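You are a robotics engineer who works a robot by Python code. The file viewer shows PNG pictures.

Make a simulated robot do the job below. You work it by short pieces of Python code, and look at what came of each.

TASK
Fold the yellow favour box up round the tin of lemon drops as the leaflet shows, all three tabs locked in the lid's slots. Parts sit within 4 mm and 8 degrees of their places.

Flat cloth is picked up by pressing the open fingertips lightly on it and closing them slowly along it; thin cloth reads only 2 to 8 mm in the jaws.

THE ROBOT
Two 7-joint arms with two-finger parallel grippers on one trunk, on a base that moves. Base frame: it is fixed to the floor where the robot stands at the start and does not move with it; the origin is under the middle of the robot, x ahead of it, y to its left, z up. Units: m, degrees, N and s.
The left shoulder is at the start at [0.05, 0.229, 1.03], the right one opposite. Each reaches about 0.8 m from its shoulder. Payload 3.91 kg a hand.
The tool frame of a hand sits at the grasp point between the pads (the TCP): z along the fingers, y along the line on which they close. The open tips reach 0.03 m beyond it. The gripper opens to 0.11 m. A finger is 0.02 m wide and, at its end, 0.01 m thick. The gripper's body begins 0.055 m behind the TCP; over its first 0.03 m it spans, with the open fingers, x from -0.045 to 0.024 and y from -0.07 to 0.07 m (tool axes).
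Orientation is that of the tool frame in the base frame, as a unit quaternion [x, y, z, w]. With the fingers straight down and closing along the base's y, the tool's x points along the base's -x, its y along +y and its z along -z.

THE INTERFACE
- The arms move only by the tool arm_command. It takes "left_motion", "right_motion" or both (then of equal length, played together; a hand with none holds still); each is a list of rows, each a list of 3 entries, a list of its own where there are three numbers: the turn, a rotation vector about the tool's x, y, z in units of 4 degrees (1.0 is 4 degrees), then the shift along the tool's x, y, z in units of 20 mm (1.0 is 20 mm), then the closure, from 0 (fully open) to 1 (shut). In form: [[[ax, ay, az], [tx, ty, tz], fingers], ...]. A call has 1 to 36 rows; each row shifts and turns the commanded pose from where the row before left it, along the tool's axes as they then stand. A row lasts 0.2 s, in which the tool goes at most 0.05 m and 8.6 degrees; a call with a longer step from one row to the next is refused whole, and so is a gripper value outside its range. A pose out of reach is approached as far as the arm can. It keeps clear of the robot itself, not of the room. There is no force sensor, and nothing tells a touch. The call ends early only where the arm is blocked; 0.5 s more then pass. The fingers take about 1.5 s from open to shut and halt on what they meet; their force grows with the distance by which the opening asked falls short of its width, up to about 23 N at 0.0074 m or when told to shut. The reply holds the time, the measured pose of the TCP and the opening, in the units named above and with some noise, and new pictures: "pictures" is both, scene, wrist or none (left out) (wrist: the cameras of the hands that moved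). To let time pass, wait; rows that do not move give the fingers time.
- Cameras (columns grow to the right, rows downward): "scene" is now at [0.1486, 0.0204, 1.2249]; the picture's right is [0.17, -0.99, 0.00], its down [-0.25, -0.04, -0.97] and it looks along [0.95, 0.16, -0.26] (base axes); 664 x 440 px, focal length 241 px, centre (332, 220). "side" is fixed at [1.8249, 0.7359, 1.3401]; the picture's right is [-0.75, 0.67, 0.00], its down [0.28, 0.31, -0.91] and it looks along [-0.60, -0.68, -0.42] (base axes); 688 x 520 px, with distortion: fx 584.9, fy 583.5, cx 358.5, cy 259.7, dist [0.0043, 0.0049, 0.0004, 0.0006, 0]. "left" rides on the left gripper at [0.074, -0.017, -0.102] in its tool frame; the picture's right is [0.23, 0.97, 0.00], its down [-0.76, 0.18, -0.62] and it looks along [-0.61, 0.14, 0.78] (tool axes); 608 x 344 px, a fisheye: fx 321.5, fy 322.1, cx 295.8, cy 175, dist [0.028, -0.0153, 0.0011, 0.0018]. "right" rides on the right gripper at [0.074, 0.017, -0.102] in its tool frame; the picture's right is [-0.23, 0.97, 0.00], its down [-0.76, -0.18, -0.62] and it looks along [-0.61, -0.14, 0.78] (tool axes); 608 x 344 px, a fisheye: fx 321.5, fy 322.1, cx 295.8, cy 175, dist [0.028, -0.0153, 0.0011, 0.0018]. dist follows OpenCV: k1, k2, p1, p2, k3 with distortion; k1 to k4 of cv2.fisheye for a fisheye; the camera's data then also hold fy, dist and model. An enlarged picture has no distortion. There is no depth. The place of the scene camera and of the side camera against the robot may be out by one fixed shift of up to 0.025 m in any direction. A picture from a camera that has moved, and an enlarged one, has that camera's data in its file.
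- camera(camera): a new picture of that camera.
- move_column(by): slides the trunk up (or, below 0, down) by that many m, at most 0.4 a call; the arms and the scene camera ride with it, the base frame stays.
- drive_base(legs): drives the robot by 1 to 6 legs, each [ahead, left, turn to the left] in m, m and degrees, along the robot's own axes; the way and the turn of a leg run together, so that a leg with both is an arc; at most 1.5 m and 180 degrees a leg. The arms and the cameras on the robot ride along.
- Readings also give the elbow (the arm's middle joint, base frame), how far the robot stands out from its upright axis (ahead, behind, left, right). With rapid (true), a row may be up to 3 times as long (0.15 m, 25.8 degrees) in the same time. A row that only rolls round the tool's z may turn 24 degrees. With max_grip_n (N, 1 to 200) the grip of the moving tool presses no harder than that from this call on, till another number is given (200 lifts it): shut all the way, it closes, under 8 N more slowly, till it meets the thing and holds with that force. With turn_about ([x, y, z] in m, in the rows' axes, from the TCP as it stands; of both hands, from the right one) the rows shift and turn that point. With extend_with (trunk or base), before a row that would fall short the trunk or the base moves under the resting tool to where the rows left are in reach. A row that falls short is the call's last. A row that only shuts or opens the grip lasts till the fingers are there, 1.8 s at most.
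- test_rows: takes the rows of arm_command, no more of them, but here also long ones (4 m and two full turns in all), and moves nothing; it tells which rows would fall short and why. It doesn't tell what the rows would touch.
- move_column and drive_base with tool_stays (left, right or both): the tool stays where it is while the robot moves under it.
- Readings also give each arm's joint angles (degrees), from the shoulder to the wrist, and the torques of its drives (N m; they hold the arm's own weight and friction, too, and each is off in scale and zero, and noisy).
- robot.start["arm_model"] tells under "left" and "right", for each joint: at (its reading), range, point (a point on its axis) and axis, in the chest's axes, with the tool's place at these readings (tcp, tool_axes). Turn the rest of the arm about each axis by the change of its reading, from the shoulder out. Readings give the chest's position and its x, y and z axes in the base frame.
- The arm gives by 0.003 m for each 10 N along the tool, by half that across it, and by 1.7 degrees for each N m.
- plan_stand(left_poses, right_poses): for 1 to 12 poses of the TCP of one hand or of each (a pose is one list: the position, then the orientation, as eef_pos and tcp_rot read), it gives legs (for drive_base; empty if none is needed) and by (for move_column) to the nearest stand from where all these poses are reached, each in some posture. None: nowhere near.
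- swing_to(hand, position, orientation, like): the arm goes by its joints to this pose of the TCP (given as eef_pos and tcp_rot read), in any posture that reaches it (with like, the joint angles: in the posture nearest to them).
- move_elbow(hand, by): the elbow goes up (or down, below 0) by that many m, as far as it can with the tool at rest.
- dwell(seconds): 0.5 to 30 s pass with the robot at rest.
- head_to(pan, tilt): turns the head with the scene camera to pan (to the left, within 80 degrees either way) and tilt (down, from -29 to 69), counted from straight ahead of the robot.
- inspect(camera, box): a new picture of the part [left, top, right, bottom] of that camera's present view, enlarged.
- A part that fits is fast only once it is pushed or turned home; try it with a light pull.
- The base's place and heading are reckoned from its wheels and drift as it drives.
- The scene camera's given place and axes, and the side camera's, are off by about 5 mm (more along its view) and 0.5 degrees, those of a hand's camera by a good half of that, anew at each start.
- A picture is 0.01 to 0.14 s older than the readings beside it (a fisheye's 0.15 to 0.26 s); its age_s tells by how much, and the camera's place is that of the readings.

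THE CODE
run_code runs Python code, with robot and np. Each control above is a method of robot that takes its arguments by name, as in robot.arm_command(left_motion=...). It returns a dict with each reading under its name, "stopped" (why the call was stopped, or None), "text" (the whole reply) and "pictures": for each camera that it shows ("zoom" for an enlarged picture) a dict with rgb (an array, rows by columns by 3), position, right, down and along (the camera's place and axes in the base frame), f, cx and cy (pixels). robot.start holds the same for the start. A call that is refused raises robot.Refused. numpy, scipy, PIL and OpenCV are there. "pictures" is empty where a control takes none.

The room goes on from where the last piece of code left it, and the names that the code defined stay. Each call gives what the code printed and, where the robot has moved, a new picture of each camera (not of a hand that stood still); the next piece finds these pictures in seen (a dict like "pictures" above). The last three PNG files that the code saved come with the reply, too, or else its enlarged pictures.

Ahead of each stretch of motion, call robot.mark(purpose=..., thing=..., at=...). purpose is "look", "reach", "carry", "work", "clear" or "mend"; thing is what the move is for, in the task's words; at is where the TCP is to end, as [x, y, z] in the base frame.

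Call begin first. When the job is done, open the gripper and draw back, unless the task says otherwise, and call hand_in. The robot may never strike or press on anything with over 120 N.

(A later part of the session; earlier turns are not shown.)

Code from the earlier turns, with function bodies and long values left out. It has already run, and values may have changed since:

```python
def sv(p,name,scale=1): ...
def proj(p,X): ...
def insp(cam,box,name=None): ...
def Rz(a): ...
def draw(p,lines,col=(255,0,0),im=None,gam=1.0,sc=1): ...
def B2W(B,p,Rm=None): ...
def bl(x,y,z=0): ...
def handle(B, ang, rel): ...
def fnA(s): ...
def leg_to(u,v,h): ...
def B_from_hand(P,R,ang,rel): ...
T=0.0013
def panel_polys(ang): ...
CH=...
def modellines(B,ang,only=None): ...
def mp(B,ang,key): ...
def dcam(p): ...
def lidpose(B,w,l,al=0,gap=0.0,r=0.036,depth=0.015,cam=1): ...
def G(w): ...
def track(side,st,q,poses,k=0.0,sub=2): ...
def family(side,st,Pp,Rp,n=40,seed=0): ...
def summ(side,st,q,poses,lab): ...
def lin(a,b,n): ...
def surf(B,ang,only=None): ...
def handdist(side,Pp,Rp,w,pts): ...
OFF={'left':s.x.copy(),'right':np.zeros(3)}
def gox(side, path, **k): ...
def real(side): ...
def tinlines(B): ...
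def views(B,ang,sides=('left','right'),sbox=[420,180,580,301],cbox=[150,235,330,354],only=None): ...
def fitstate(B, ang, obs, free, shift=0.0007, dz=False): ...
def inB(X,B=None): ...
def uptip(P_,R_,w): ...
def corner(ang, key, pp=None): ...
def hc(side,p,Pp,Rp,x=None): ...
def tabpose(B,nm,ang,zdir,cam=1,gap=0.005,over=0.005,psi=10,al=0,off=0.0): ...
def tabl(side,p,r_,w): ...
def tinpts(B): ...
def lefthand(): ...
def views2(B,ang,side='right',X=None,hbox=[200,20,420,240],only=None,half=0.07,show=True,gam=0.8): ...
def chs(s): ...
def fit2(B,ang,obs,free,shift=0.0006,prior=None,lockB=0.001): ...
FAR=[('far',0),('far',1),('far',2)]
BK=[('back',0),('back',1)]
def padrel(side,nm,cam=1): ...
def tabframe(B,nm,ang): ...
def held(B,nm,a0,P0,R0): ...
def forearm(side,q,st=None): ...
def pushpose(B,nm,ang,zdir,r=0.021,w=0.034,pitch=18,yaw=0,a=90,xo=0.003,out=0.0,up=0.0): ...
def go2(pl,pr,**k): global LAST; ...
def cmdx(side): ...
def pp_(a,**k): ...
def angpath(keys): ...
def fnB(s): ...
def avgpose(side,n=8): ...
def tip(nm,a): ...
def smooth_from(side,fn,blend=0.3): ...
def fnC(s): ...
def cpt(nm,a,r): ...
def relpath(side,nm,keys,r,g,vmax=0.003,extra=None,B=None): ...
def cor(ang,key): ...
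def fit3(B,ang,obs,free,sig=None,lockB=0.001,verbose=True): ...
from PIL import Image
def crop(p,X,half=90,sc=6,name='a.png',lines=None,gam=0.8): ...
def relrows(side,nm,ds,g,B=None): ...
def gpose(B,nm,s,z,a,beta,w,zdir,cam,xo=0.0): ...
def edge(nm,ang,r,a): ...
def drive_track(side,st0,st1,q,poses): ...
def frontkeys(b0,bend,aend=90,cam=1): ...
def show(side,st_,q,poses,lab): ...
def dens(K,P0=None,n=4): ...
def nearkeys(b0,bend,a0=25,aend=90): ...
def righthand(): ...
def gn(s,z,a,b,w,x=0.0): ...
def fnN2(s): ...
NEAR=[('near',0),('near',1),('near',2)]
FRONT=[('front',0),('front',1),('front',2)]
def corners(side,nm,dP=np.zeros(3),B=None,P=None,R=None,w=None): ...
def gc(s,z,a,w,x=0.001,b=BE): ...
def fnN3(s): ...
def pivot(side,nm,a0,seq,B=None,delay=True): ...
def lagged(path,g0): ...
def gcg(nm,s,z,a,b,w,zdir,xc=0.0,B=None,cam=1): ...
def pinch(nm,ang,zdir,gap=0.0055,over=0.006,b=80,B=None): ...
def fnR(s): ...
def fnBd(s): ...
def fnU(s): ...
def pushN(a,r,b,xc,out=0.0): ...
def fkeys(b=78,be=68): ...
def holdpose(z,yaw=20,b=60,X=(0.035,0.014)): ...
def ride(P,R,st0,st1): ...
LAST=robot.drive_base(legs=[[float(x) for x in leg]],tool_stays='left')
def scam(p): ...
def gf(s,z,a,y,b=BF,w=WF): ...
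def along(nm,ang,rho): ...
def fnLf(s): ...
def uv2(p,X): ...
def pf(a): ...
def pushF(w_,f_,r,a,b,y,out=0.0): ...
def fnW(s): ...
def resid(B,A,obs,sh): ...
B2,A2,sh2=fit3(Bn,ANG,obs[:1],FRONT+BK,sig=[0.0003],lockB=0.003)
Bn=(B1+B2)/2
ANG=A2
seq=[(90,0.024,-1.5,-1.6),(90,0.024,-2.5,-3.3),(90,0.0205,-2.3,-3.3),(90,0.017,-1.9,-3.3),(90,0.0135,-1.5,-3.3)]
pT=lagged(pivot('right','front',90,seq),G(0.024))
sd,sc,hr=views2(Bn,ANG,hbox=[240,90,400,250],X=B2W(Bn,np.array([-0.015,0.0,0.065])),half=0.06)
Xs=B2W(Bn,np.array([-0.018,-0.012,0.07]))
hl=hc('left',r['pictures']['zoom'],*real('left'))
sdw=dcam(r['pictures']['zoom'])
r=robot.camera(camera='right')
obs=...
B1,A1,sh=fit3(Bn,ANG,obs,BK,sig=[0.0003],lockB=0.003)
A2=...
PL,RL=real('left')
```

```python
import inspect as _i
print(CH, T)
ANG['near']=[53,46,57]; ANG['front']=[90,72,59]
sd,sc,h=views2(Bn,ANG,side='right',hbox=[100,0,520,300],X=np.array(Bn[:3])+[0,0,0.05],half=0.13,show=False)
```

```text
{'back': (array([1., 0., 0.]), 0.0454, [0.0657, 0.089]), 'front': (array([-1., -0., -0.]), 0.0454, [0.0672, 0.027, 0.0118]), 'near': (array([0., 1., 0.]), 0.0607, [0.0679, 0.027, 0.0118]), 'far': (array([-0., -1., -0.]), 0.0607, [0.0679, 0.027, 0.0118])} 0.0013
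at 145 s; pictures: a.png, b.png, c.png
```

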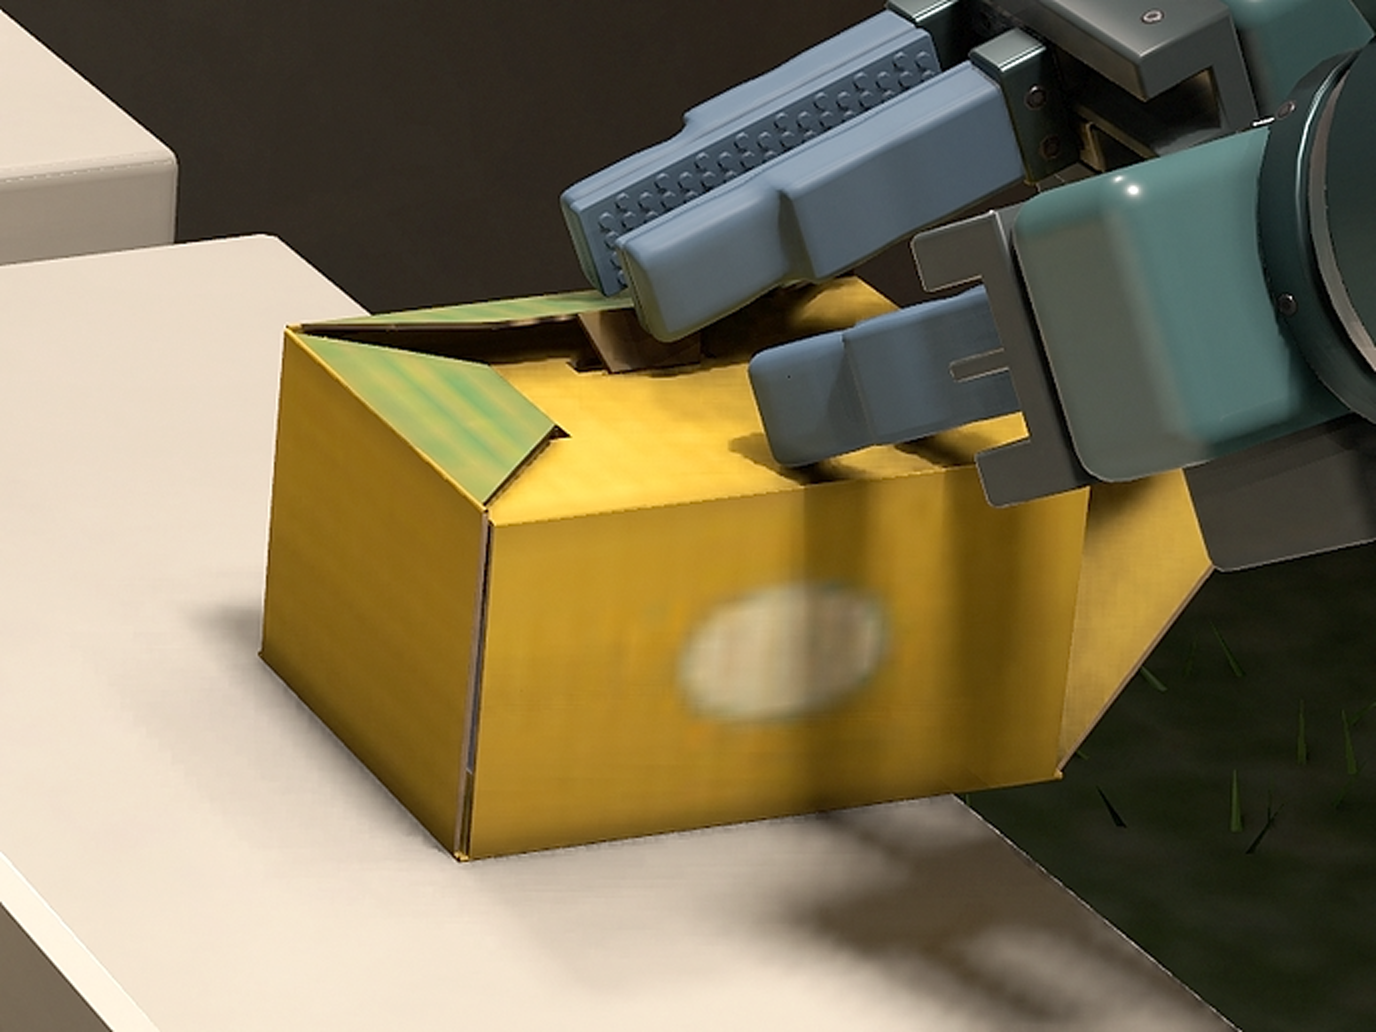

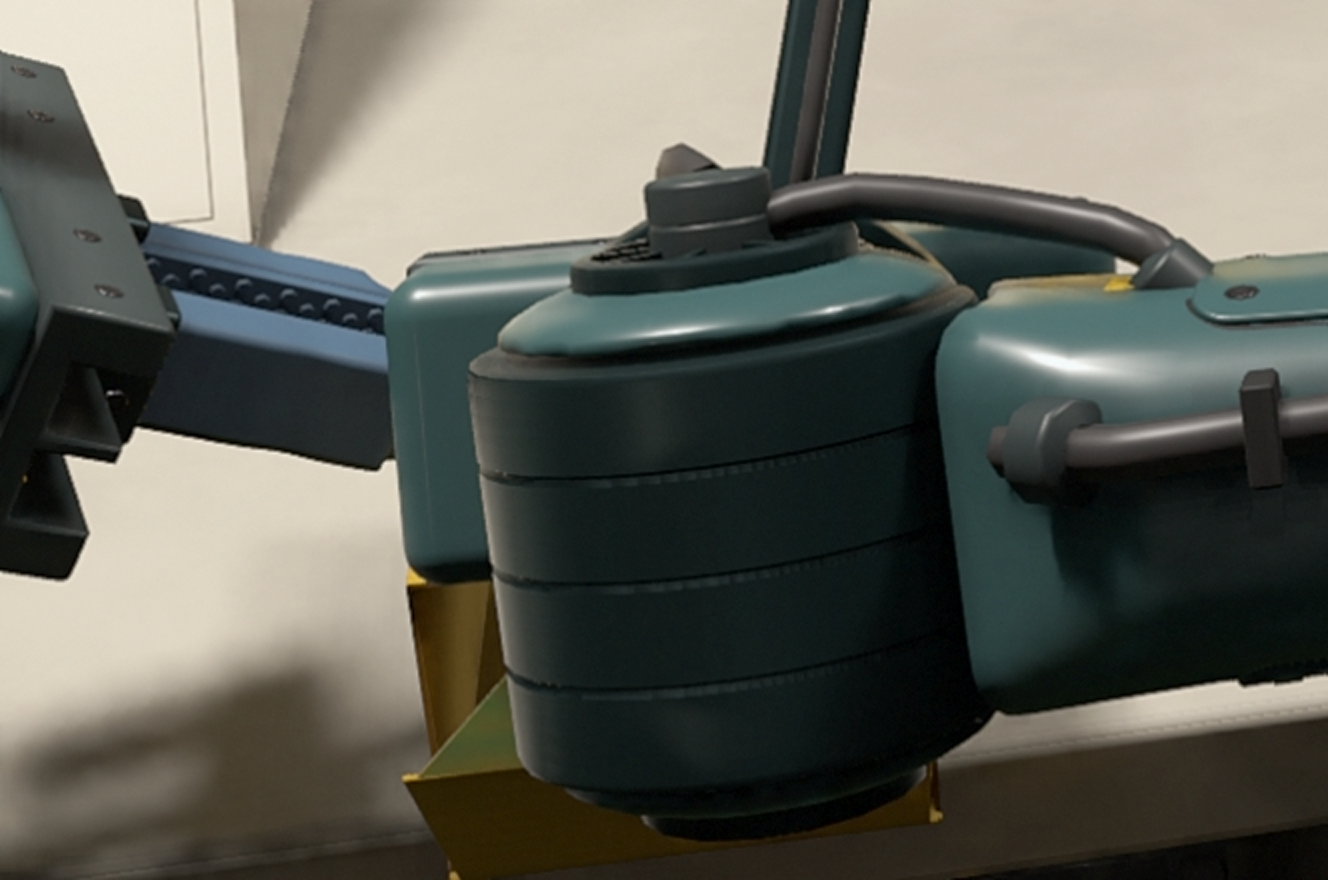

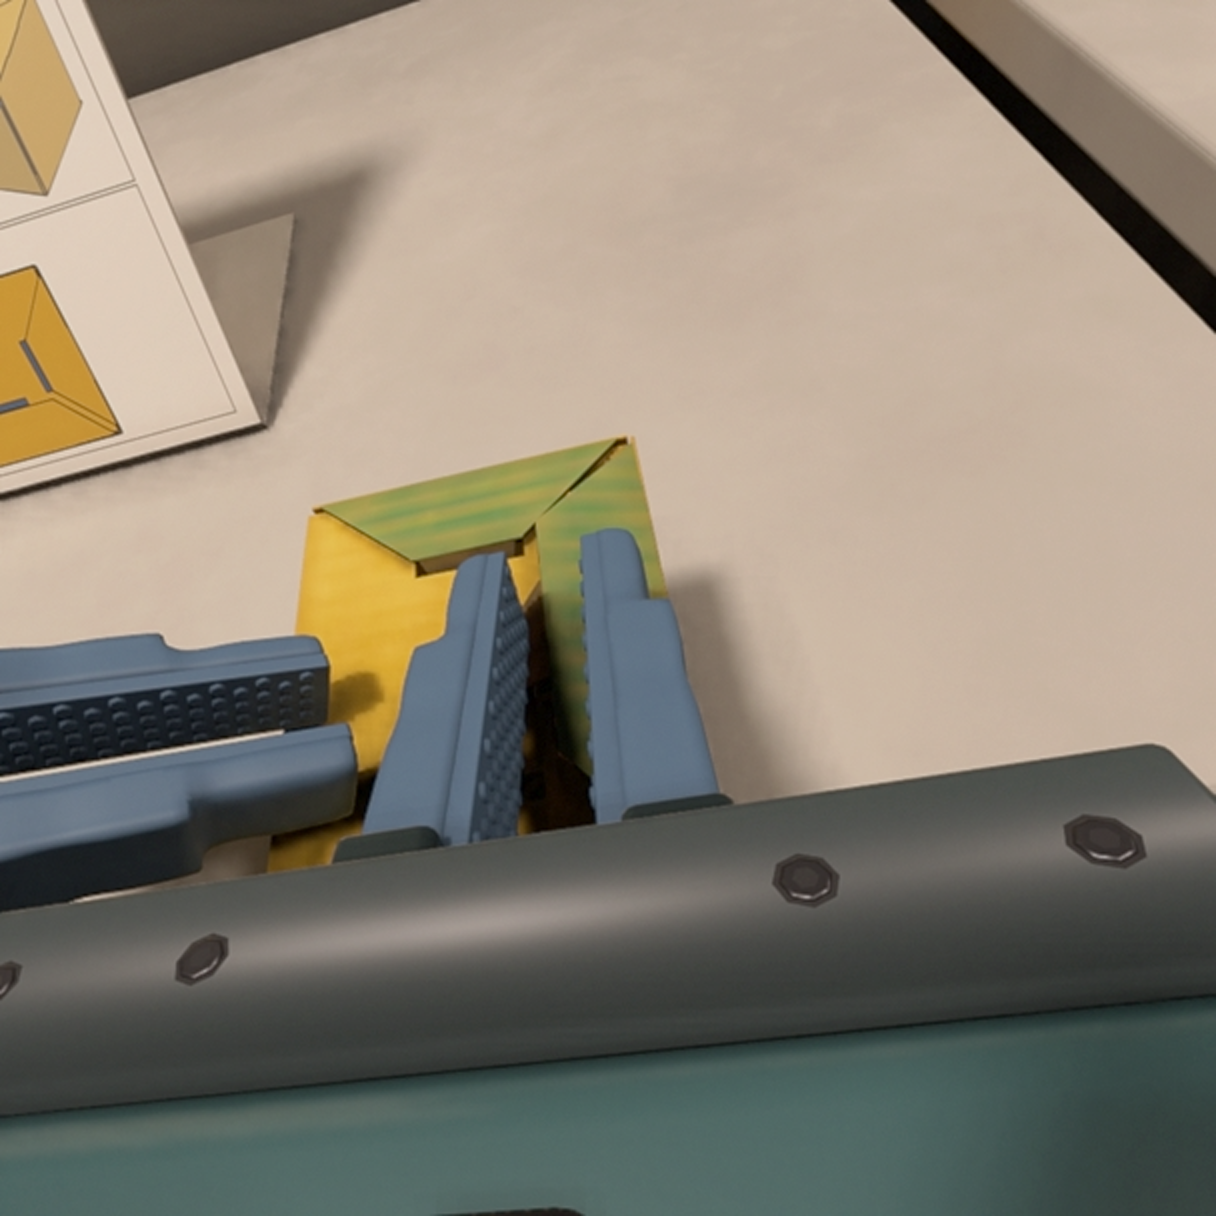

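```python
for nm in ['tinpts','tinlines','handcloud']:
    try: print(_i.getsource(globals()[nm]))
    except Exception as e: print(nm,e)
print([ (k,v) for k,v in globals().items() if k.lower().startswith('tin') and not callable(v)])
print(corners('right','front'), inB(real('left')[0]), inB(cmdx('left')[0]), inB(cmdx('right')[0]), inB(real('right')[0]))
print(OFF, LAST['left_grip_width'], LAST['right_grip_width'])
print({k:v for k,v in LAST.items() if 'torque' in k})
Pl,Rl=real('left'); hl=hc('left',insp('left',[120,0,480,260]),Pl,Rl); sv(draw(hl,[],sc=2,gam=0.8),'a.png')
Image.fromarray(robot.camera(camera='side')['pictures']['side']['rgb']).resize((1376,1040),Image.LANCZOS).save('b.png')
```

```text
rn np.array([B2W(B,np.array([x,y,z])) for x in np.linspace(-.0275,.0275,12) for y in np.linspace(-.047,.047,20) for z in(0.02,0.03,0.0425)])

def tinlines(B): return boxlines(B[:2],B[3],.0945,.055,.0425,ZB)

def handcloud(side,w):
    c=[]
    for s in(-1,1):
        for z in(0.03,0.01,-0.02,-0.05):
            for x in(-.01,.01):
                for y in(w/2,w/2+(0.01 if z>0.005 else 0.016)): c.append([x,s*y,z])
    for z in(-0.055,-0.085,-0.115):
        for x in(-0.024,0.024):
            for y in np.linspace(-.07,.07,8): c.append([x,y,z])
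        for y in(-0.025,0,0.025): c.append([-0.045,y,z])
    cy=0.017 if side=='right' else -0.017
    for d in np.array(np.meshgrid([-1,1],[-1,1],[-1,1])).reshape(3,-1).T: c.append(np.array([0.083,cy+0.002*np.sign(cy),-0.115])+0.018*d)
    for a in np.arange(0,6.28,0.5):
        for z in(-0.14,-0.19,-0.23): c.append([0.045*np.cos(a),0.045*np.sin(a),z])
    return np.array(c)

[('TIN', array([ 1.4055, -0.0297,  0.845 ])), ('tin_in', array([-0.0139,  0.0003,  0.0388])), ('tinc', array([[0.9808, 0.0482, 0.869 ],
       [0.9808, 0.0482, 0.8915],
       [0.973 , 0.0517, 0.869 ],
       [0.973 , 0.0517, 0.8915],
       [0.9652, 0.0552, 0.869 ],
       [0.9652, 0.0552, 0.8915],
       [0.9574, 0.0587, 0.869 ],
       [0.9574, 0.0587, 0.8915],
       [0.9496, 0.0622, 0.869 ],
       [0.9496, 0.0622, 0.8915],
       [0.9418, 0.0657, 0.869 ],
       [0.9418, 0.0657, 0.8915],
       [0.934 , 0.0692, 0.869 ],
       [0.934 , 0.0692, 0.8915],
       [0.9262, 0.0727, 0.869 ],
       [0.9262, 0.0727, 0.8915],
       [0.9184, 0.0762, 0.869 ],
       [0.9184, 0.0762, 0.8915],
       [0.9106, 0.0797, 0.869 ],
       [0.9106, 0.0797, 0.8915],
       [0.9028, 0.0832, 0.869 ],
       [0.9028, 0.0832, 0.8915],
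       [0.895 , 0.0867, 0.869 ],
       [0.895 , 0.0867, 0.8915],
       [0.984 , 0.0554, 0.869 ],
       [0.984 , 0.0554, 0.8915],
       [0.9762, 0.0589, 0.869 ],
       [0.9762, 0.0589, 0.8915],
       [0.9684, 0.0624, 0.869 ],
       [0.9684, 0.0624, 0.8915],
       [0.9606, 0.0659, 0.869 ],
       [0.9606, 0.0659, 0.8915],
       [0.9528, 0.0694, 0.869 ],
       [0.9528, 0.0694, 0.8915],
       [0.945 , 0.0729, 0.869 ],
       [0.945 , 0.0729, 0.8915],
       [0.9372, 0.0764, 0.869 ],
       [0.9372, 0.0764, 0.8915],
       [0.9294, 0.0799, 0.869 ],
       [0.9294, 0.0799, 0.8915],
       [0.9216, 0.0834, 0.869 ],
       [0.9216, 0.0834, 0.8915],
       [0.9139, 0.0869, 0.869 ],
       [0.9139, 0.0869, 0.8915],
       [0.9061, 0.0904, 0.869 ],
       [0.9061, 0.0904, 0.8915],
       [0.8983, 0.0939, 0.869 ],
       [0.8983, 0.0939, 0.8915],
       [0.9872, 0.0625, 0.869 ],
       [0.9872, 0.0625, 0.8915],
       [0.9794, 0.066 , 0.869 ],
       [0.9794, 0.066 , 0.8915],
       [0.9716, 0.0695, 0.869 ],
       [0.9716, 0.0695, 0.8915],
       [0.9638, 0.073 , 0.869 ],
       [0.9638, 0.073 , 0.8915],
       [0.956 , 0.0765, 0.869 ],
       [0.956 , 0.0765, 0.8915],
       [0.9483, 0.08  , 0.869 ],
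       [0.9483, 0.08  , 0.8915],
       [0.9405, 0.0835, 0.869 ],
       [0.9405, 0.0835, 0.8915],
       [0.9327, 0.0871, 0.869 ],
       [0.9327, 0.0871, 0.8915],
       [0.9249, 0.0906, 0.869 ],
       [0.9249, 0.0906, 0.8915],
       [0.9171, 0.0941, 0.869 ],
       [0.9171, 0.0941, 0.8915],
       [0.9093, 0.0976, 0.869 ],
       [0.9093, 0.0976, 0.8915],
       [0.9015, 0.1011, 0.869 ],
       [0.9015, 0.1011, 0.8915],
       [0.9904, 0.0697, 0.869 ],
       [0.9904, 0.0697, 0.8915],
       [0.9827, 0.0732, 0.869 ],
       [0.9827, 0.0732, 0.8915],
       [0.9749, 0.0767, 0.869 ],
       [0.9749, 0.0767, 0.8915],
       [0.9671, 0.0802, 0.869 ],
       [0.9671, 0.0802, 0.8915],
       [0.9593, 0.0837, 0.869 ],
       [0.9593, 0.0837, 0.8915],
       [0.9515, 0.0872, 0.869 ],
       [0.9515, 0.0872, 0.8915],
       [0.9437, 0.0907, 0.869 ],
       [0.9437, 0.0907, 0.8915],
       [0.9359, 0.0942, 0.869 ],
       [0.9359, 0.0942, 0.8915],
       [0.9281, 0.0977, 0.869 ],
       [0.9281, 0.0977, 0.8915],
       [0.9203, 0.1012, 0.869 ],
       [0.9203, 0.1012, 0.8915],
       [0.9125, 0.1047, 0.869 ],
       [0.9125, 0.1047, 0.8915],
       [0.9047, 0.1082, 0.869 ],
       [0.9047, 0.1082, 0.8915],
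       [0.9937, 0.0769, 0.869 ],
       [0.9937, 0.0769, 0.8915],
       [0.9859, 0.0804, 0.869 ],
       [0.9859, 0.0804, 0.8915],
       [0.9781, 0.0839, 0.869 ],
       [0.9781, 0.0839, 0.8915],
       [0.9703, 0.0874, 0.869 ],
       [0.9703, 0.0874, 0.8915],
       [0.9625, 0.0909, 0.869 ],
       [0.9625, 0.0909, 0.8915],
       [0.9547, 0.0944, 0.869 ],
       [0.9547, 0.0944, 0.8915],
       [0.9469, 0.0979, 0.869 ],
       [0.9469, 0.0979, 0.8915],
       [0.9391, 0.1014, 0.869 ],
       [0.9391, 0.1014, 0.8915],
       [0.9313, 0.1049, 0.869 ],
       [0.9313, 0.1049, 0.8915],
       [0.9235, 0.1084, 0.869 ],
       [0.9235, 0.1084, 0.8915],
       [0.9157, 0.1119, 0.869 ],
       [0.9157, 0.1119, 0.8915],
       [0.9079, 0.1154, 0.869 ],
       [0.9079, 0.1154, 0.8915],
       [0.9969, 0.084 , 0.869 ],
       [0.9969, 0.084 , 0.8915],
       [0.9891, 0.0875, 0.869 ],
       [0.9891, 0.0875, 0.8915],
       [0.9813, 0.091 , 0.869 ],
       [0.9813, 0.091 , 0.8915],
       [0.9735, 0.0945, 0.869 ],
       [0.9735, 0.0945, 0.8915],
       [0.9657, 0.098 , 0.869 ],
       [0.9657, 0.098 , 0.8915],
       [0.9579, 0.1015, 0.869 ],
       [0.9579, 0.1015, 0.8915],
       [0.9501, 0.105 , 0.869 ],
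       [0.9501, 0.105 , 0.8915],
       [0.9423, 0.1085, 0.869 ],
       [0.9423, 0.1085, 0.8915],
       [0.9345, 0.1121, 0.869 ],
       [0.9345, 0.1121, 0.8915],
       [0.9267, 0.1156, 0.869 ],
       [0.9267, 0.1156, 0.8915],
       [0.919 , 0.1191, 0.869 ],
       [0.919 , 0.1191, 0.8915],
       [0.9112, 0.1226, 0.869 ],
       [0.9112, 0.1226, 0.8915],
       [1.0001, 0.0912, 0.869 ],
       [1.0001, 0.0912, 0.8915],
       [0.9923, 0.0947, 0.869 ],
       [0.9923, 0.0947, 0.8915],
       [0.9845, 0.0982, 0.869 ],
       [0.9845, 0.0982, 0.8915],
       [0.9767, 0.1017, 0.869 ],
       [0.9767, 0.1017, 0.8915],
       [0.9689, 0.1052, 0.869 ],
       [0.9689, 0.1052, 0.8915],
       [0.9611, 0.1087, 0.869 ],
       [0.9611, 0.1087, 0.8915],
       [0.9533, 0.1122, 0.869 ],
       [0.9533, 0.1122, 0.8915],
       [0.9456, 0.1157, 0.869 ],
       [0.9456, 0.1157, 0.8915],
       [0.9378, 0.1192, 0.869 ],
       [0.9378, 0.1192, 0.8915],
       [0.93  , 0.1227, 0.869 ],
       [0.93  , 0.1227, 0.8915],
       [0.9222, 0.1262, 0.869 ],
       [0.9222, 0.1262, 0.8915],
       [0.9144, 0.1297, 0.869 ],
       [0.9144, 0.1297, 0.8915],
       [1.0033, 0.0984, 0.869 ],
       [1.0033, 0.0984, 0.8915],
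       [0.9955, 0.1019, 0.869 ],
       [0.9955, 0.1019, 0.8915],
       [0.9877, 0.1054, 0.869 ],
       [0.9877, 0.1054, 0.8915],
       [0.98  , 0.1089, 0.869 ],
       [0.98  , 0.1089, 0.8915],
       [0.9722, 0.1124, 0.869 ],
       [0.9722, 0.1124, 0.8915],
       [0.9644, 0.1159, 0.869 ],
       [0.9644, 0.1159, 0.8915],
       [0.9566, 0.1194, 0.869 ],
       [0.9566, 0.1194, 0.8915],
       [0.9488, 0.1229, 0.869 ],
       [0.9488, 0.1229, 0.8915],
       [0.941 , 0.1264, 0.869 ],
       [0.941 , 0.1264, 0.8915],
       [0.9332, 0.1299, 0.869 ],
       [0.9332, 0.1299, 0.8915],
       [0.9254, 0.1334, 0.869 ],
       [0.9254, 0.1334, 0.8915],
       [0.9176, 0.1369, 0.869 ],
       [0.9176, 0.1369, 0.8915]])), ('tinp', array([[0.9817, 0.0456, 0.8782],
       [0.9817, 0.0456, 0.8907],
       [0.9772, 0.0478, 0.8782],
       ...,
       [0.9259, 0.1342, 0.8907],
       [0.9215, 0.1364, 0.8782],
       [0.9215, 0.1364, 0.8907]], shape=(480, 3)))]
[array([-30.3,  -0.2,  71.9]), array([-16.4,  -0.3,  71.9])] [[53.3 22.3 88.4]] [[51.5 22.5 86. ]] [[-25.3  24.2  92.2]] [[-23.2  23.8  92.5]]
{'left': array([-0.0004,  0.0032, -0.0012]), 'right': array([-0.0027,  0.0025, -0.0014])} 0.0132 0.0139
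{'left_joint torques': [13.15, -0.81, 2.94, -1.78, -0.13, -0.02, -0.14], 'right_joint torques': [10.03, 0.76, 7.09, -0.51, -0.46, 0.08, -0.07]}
at 145 s; pictures: a.png, b.png
```

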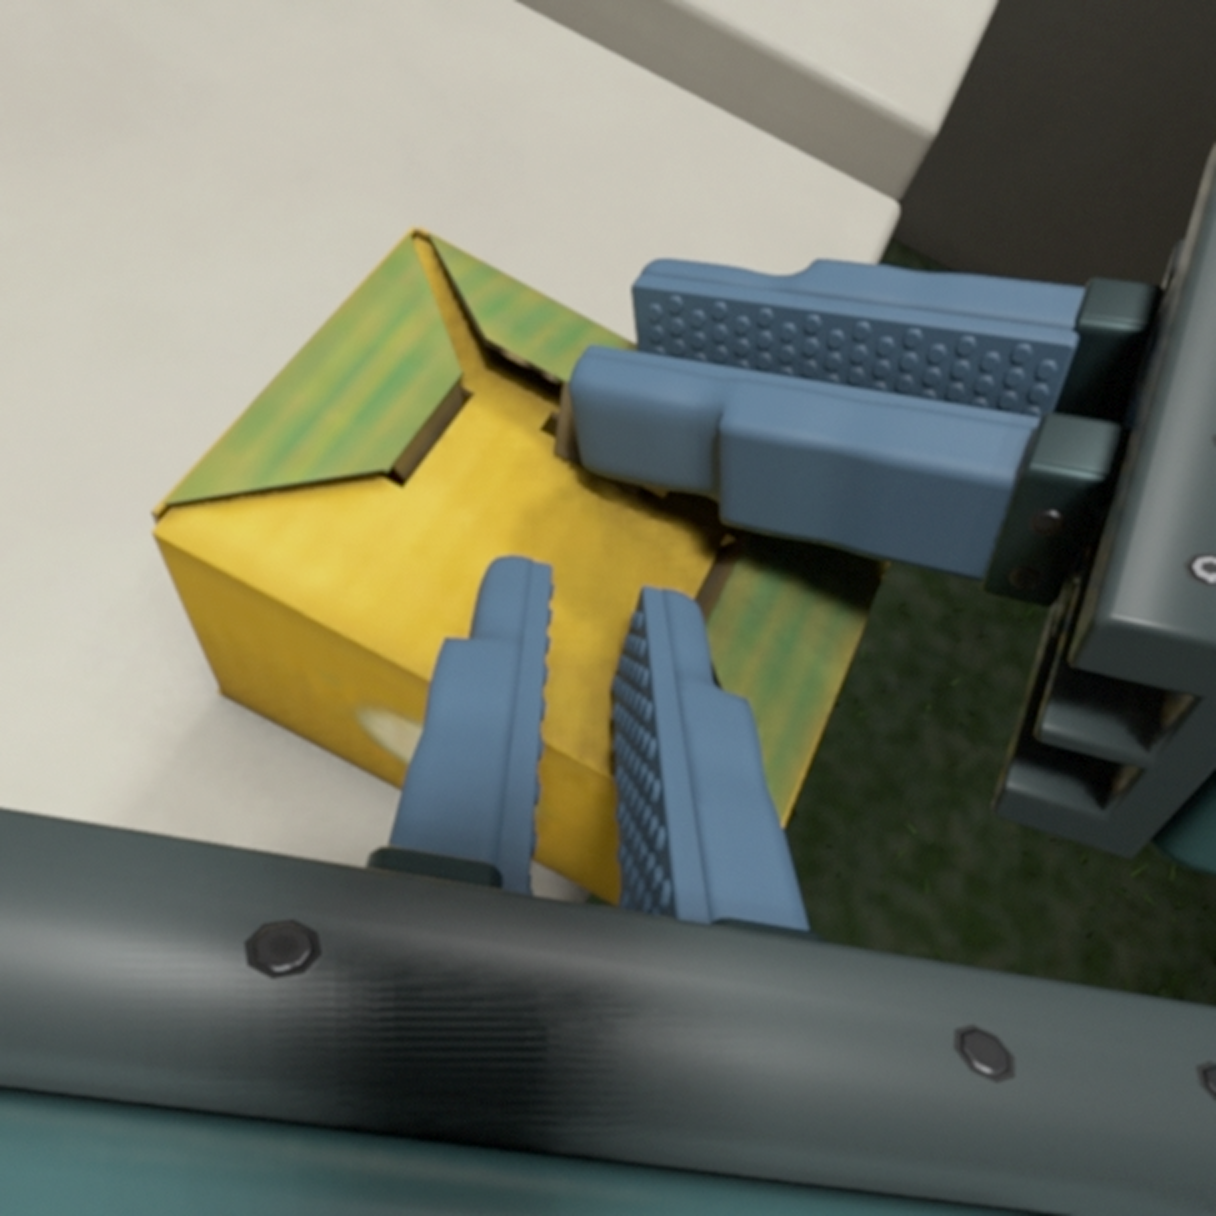

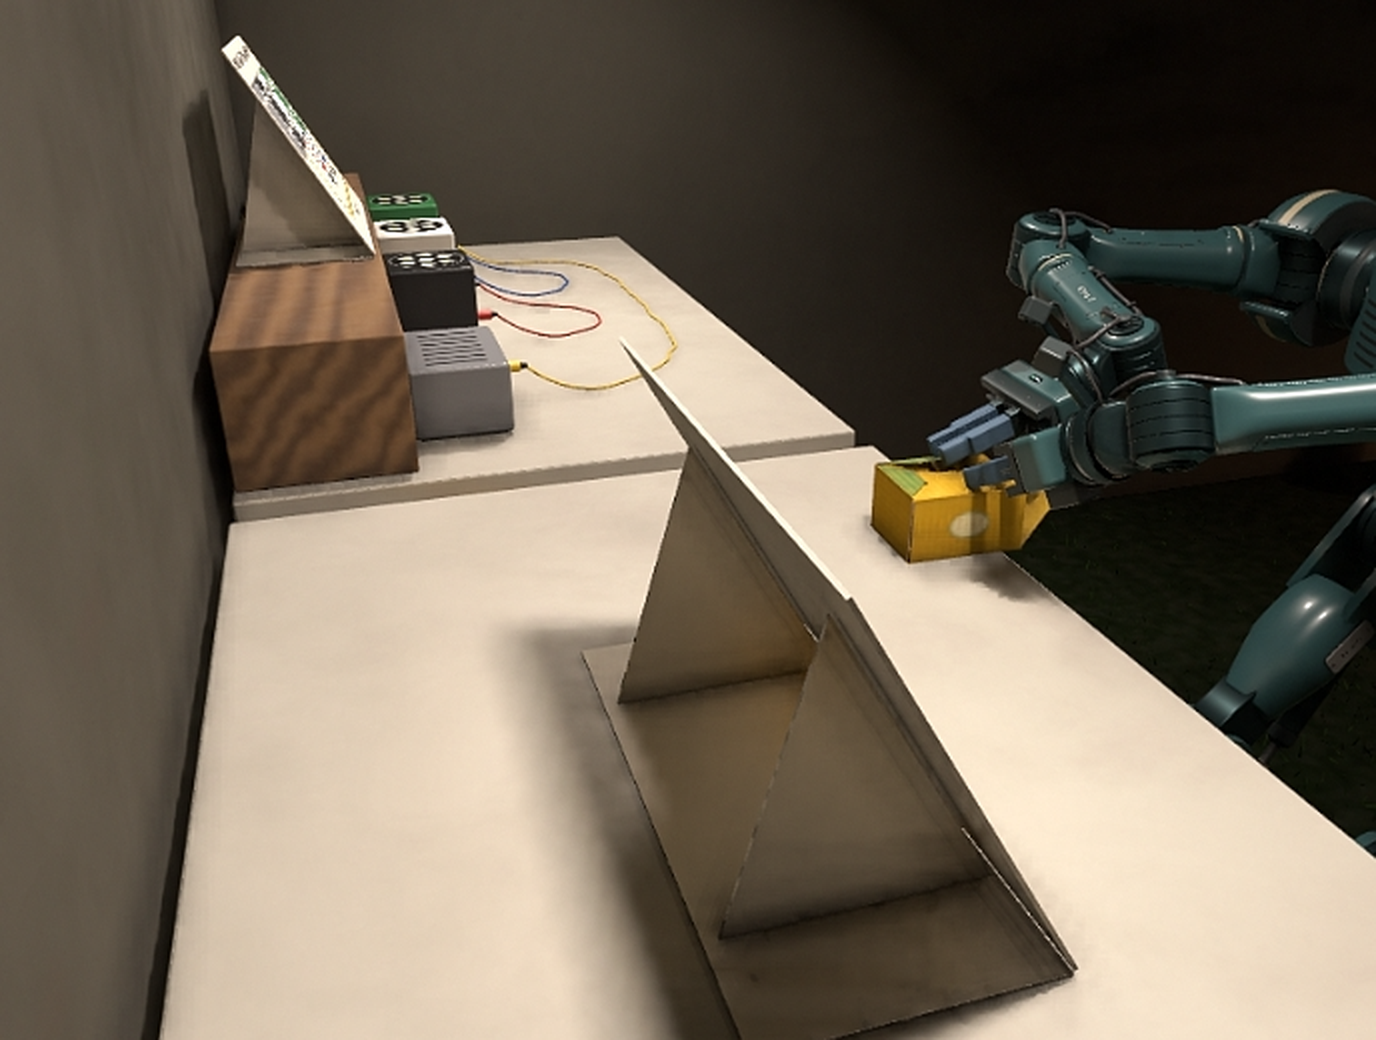

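```python
Rb=Rz(Bn[3]); 
pl,rl=cmdx('left'); pr,rr=cmdx('right')
L=[(pl+Rb@np.array([0.0005,0,0.0011]),rl,G(0.0134))]*2
Rr=[(pr+Rb@np.array([-0.001,0,0.0015]),rr,G(0.0139)),(pr+Rb@np.array([-0.003,0,0.002]),rr,G(0.0139))]
robot.mark(purpose='mend',thing='front flap (let it out to re-seat the near tab first)',at=[float(x) for x in Rr[-1][0]-OFF['right']])
go2(L,Rr)
print(LAST['t'],corners('right','front'), inB(real('left')[0]), inB(cmdx('left')[0]), inB(cmdx('right')[0]), inB(real('right')[0]))
sd,sc,h=views2(Bn,ANG,side='right',hbox=[180,60,400,260],X=np.array(Bn[:3])+[0,0,0.05],half=0.10,show=False)
Pl,Rl=real('left'); hl=hc('left',insp('left',[120,0,480,260]),Pl,Rl); sv(draw(hl,[],sc=2,gam=0.8),'c.png')
```

```text
stopped None
left [0.9613 0.1504 0.9388] err mm [0.6 0.  1.4] w 0.0132 [99.4, 13.2, -112.0, 53.7, -13.4, 44.4, -72.8]
right [0.9283 0.08   0.9442] err mm [ 1.3  0.7 -0.6] w 0.0138 [93.8, 30.1, -98.4, 100.9, 23.5, -77.8, -87.4]
146.0 [array([-34. ,  -0.6,  73. ]), array([-20.2,  -0.6,  73. ])] [[52.2 22.  88.4]] [[52.  22.5 87.1]] [[-28.3  24.2  94.2]] [[-27.1  23.4  93.6]]
at 146 s; pictures: scene, right, side, a.png, b.png, c.png
```

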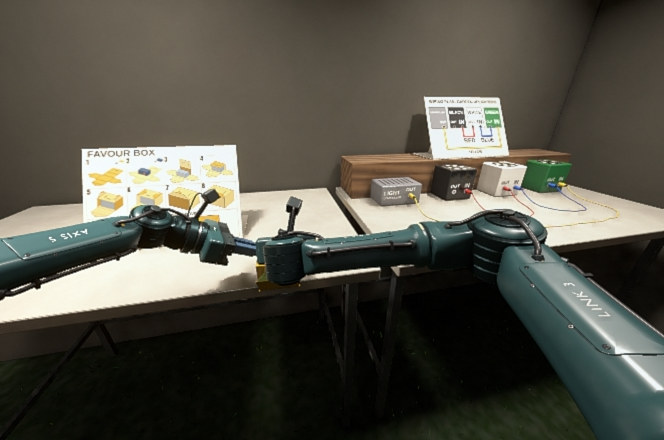

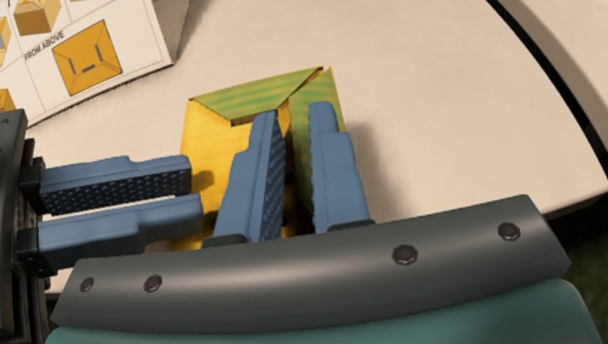

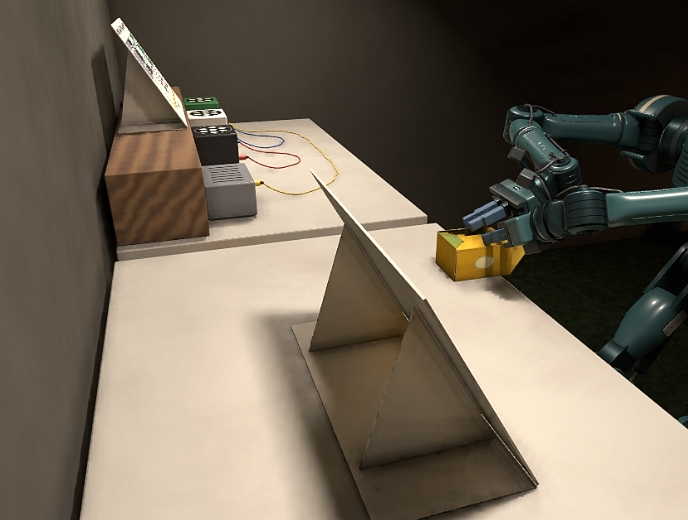

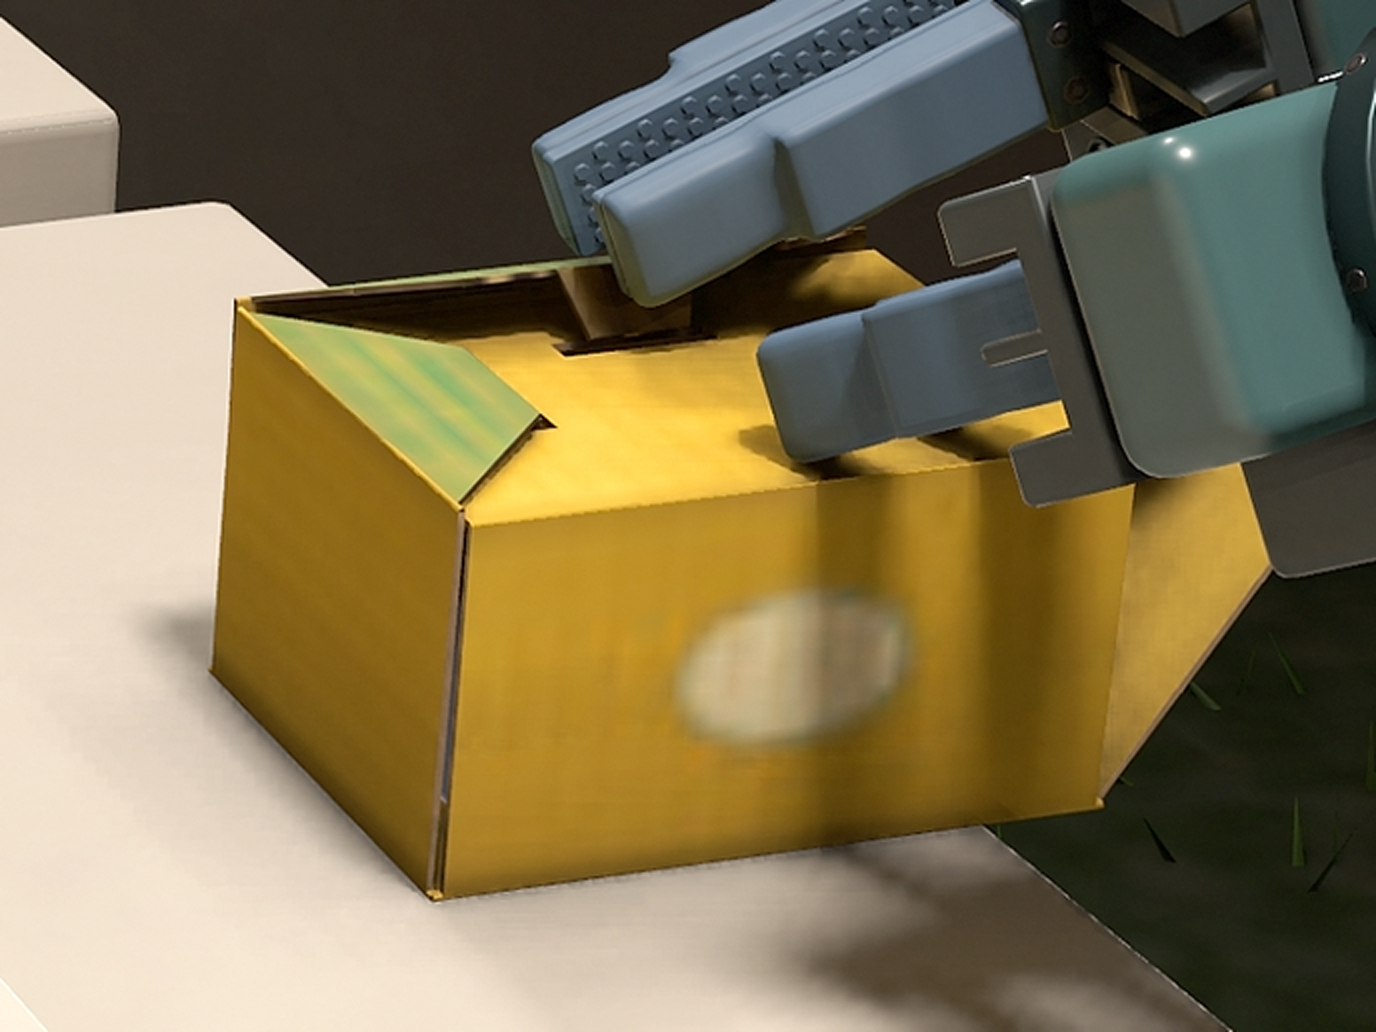

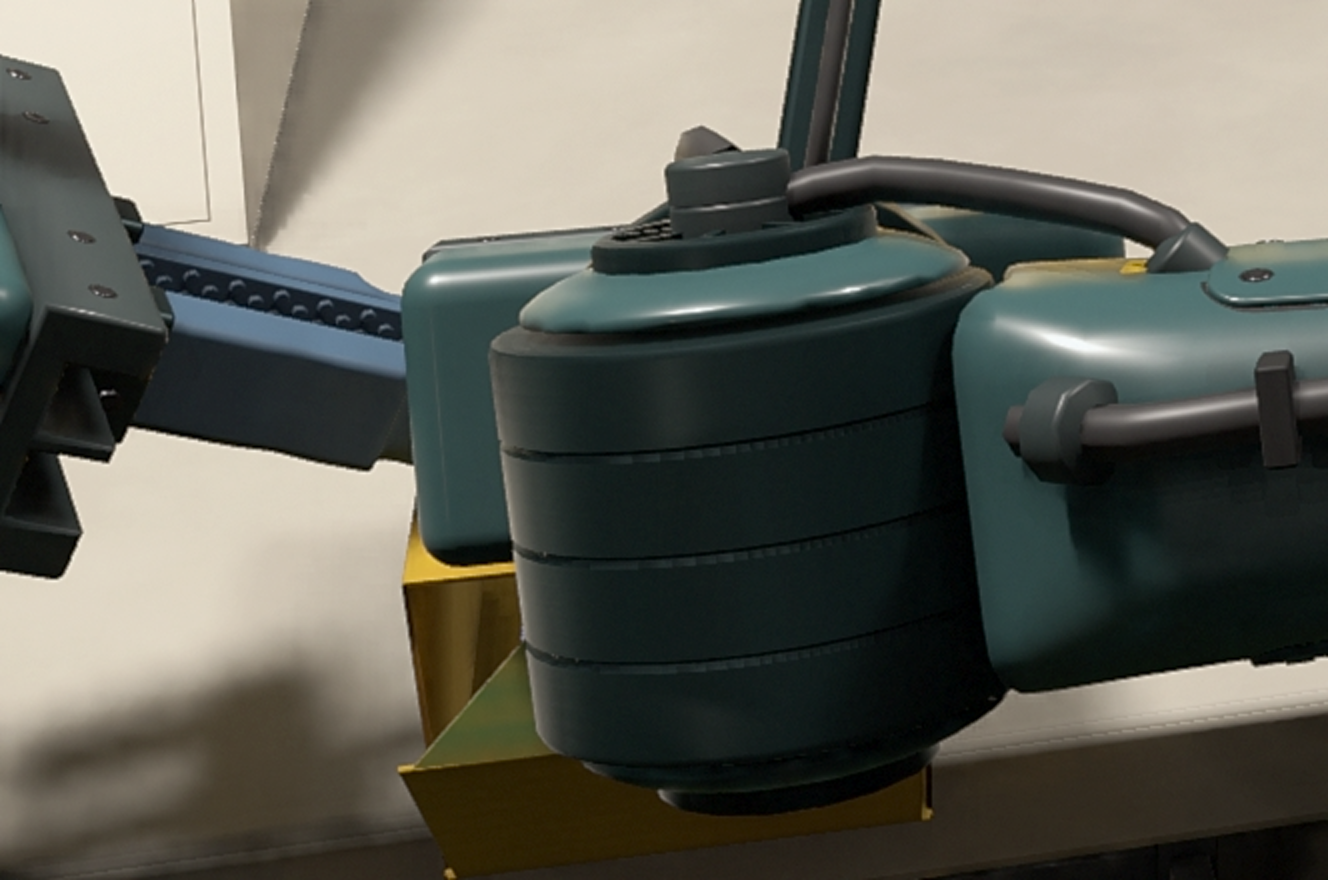

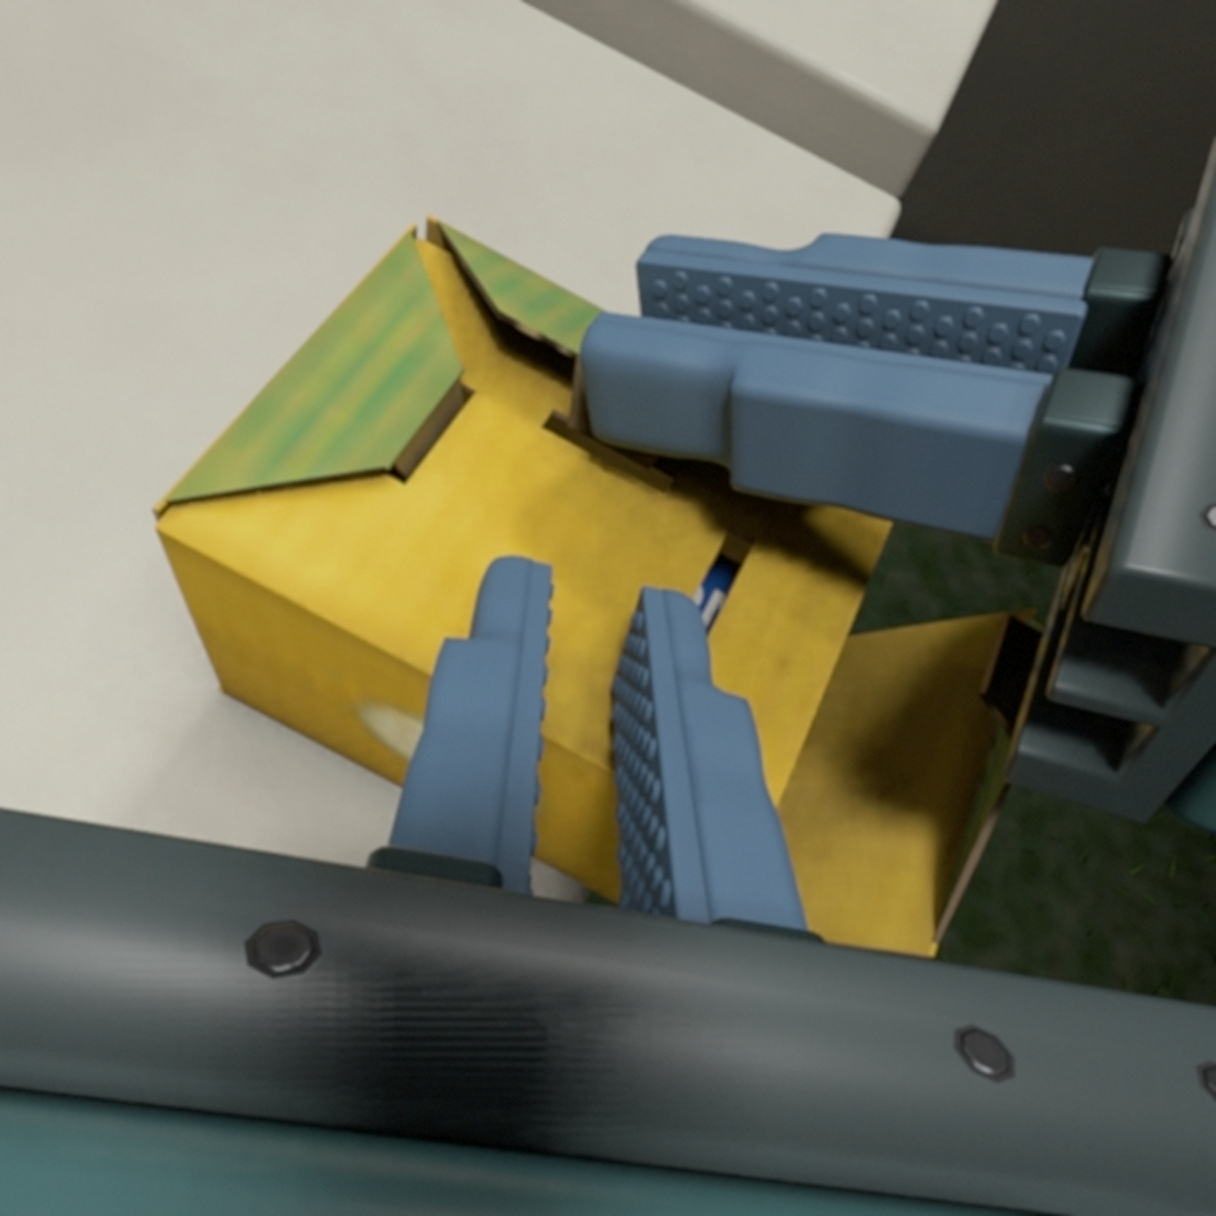

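```python
print(FAR,NEAR,FRONT,BK)
ANG['back']=[90.2,89.6]
B2,A2,sh=fit3(Bn,ANG,[(hl,{('near0',2):(934,952),('near0',1):(1008,613),('far0',1):(155,513),('far0',2):(413,229),('front0',1):(431,218),('sF',0):(543,426),('sn',1):(727,533),('sn',2):(755,546),('sf',0):(403,480),('sf',1):(473,392),('back1',2):(891,522) if False else (891,522)})],[('near',0),('front',0),('back',0),('back',1)],sig=[0.002])
for k in ['near0','far0','front0','back1','sn','sf','sF']:
    print(k,[np.round(np.ravel(proj(hl,B2W(B2,cor(A2,(k,i)))-sh[0]))*2).tolist() for i in range(4)])
```

```text
[('far', 0), ('far', 1), ('far', 2)] [('near', 0), ('near', 1), ('near', 2)] [('front', 0), ('front', 1), ('front', 2)] [('back', 0), ('back', 1)]
B [ 0.9585  0.0925  0.8492 59.9221] {'back': [181.3, 11.6], 'front': [92.0, 72.0, 59.0], 'near': [55.9, 46.0, 57.0], 'far': [90.9, 86.5, 68.0]} maxres 176.8 shift(box) [[1.3, 0.9, 4.4]]
near0 [[784.0, 657.0], [1027.0, 629.0], [888.0, 959.0], [640.0, 912.0]]
far0 [[231.0, 653.0], [168.0, 475.0], [444.0, 222.0], [431.0, 438.0]]
front0 [[436.0, 438.0], [441.0, 228.0], [901.0, 512.0], [782.0, 653.0]]
back1 [[743.0, 720.0], [831.0, 553.0], [537.0, 372.0], [386.0, 497.0]]
sn [[693.0, 597.0], [726.0, 549.0], [742.0, 559.0], [710.0, 608.0]]
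sf [[532.0, 497.0], [574.0, 454.0], [558.0, 445.0], [515.0, 486.0]]
sF [[612.0, 479.0], [620.0, 470.0], [693.0, 516.0], [686.0, 525.0]]
at 146 s; pictures: none, as the robot has not moved
```

```python
for k in ['near0','far0','front0','back1','back0','sn','sf','sF']:
    print(k,[np.round(np.ravel(proj(hl,B2W(Bn,cor(ANG,(k,i)))))*2).tolist() for i in range(4)])
B2,A2,sh=fit3(Bn,ANG,[(hl,{('near0',2):(934,952),('near0',1):(1008,613),('far0',1):(155,513),('far0',2):(413,229),('front0',1):(431,218),('sF',0):(543,426),('sn',1):(727,533),('sn',2):(755,546),('sf',0):(403,480),('sf',1):(473,392),('back1',1):(891,522)})],[('near',0),('front',0),('back',0),('back',1)],sig=[0.002])
```

```text
near0 [[789.0, 650.0], [1046.0, 619.0], [944.0, 969.0], [667.0, 923.0]]
far0 [[225.0, 689.0], [156.0, 515.0], [418.0, 227.0], [411.0, 449.0]]
front0 [[416.0, 448.0], [421.0, 227.0], [913.0, 492.0], [786.0, 646.0]]
back1 [[762.0, 854.0], [907.0, 500.0], [418.0, 238.0], [155.0, 531.0]]
back0 [[661.0, 925.0], [764.0, 850.0], [156.0, 526.0], [227.0, 694.0]]
sn [[679.0, 632.0], [734.0, 527.0], [760.0, 541.0], [708.0, 648.0]]
sf [[405.0, 486.0], [477.0, 390.0], [451.0, 375.0], [376.0, 471.0]]
sF [[542.0, 426.0], [556.0, 407.0], [679.0, 473.0], [667.0, 493.0]]
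B [ 0.9591  0.0959  0.8492 64.3137] {'back': [92.2, 90.8], 'front': [85.3, 72.0, 59.0], 'near': [56.4, 46.0, 57.0], 'far': [90.9, 86.5, 68.0]} maxres 10.7 shift(box) [[0.2, 0.4, 2.1]]
at 146 s; pictures: none, as the robot has not moved
```

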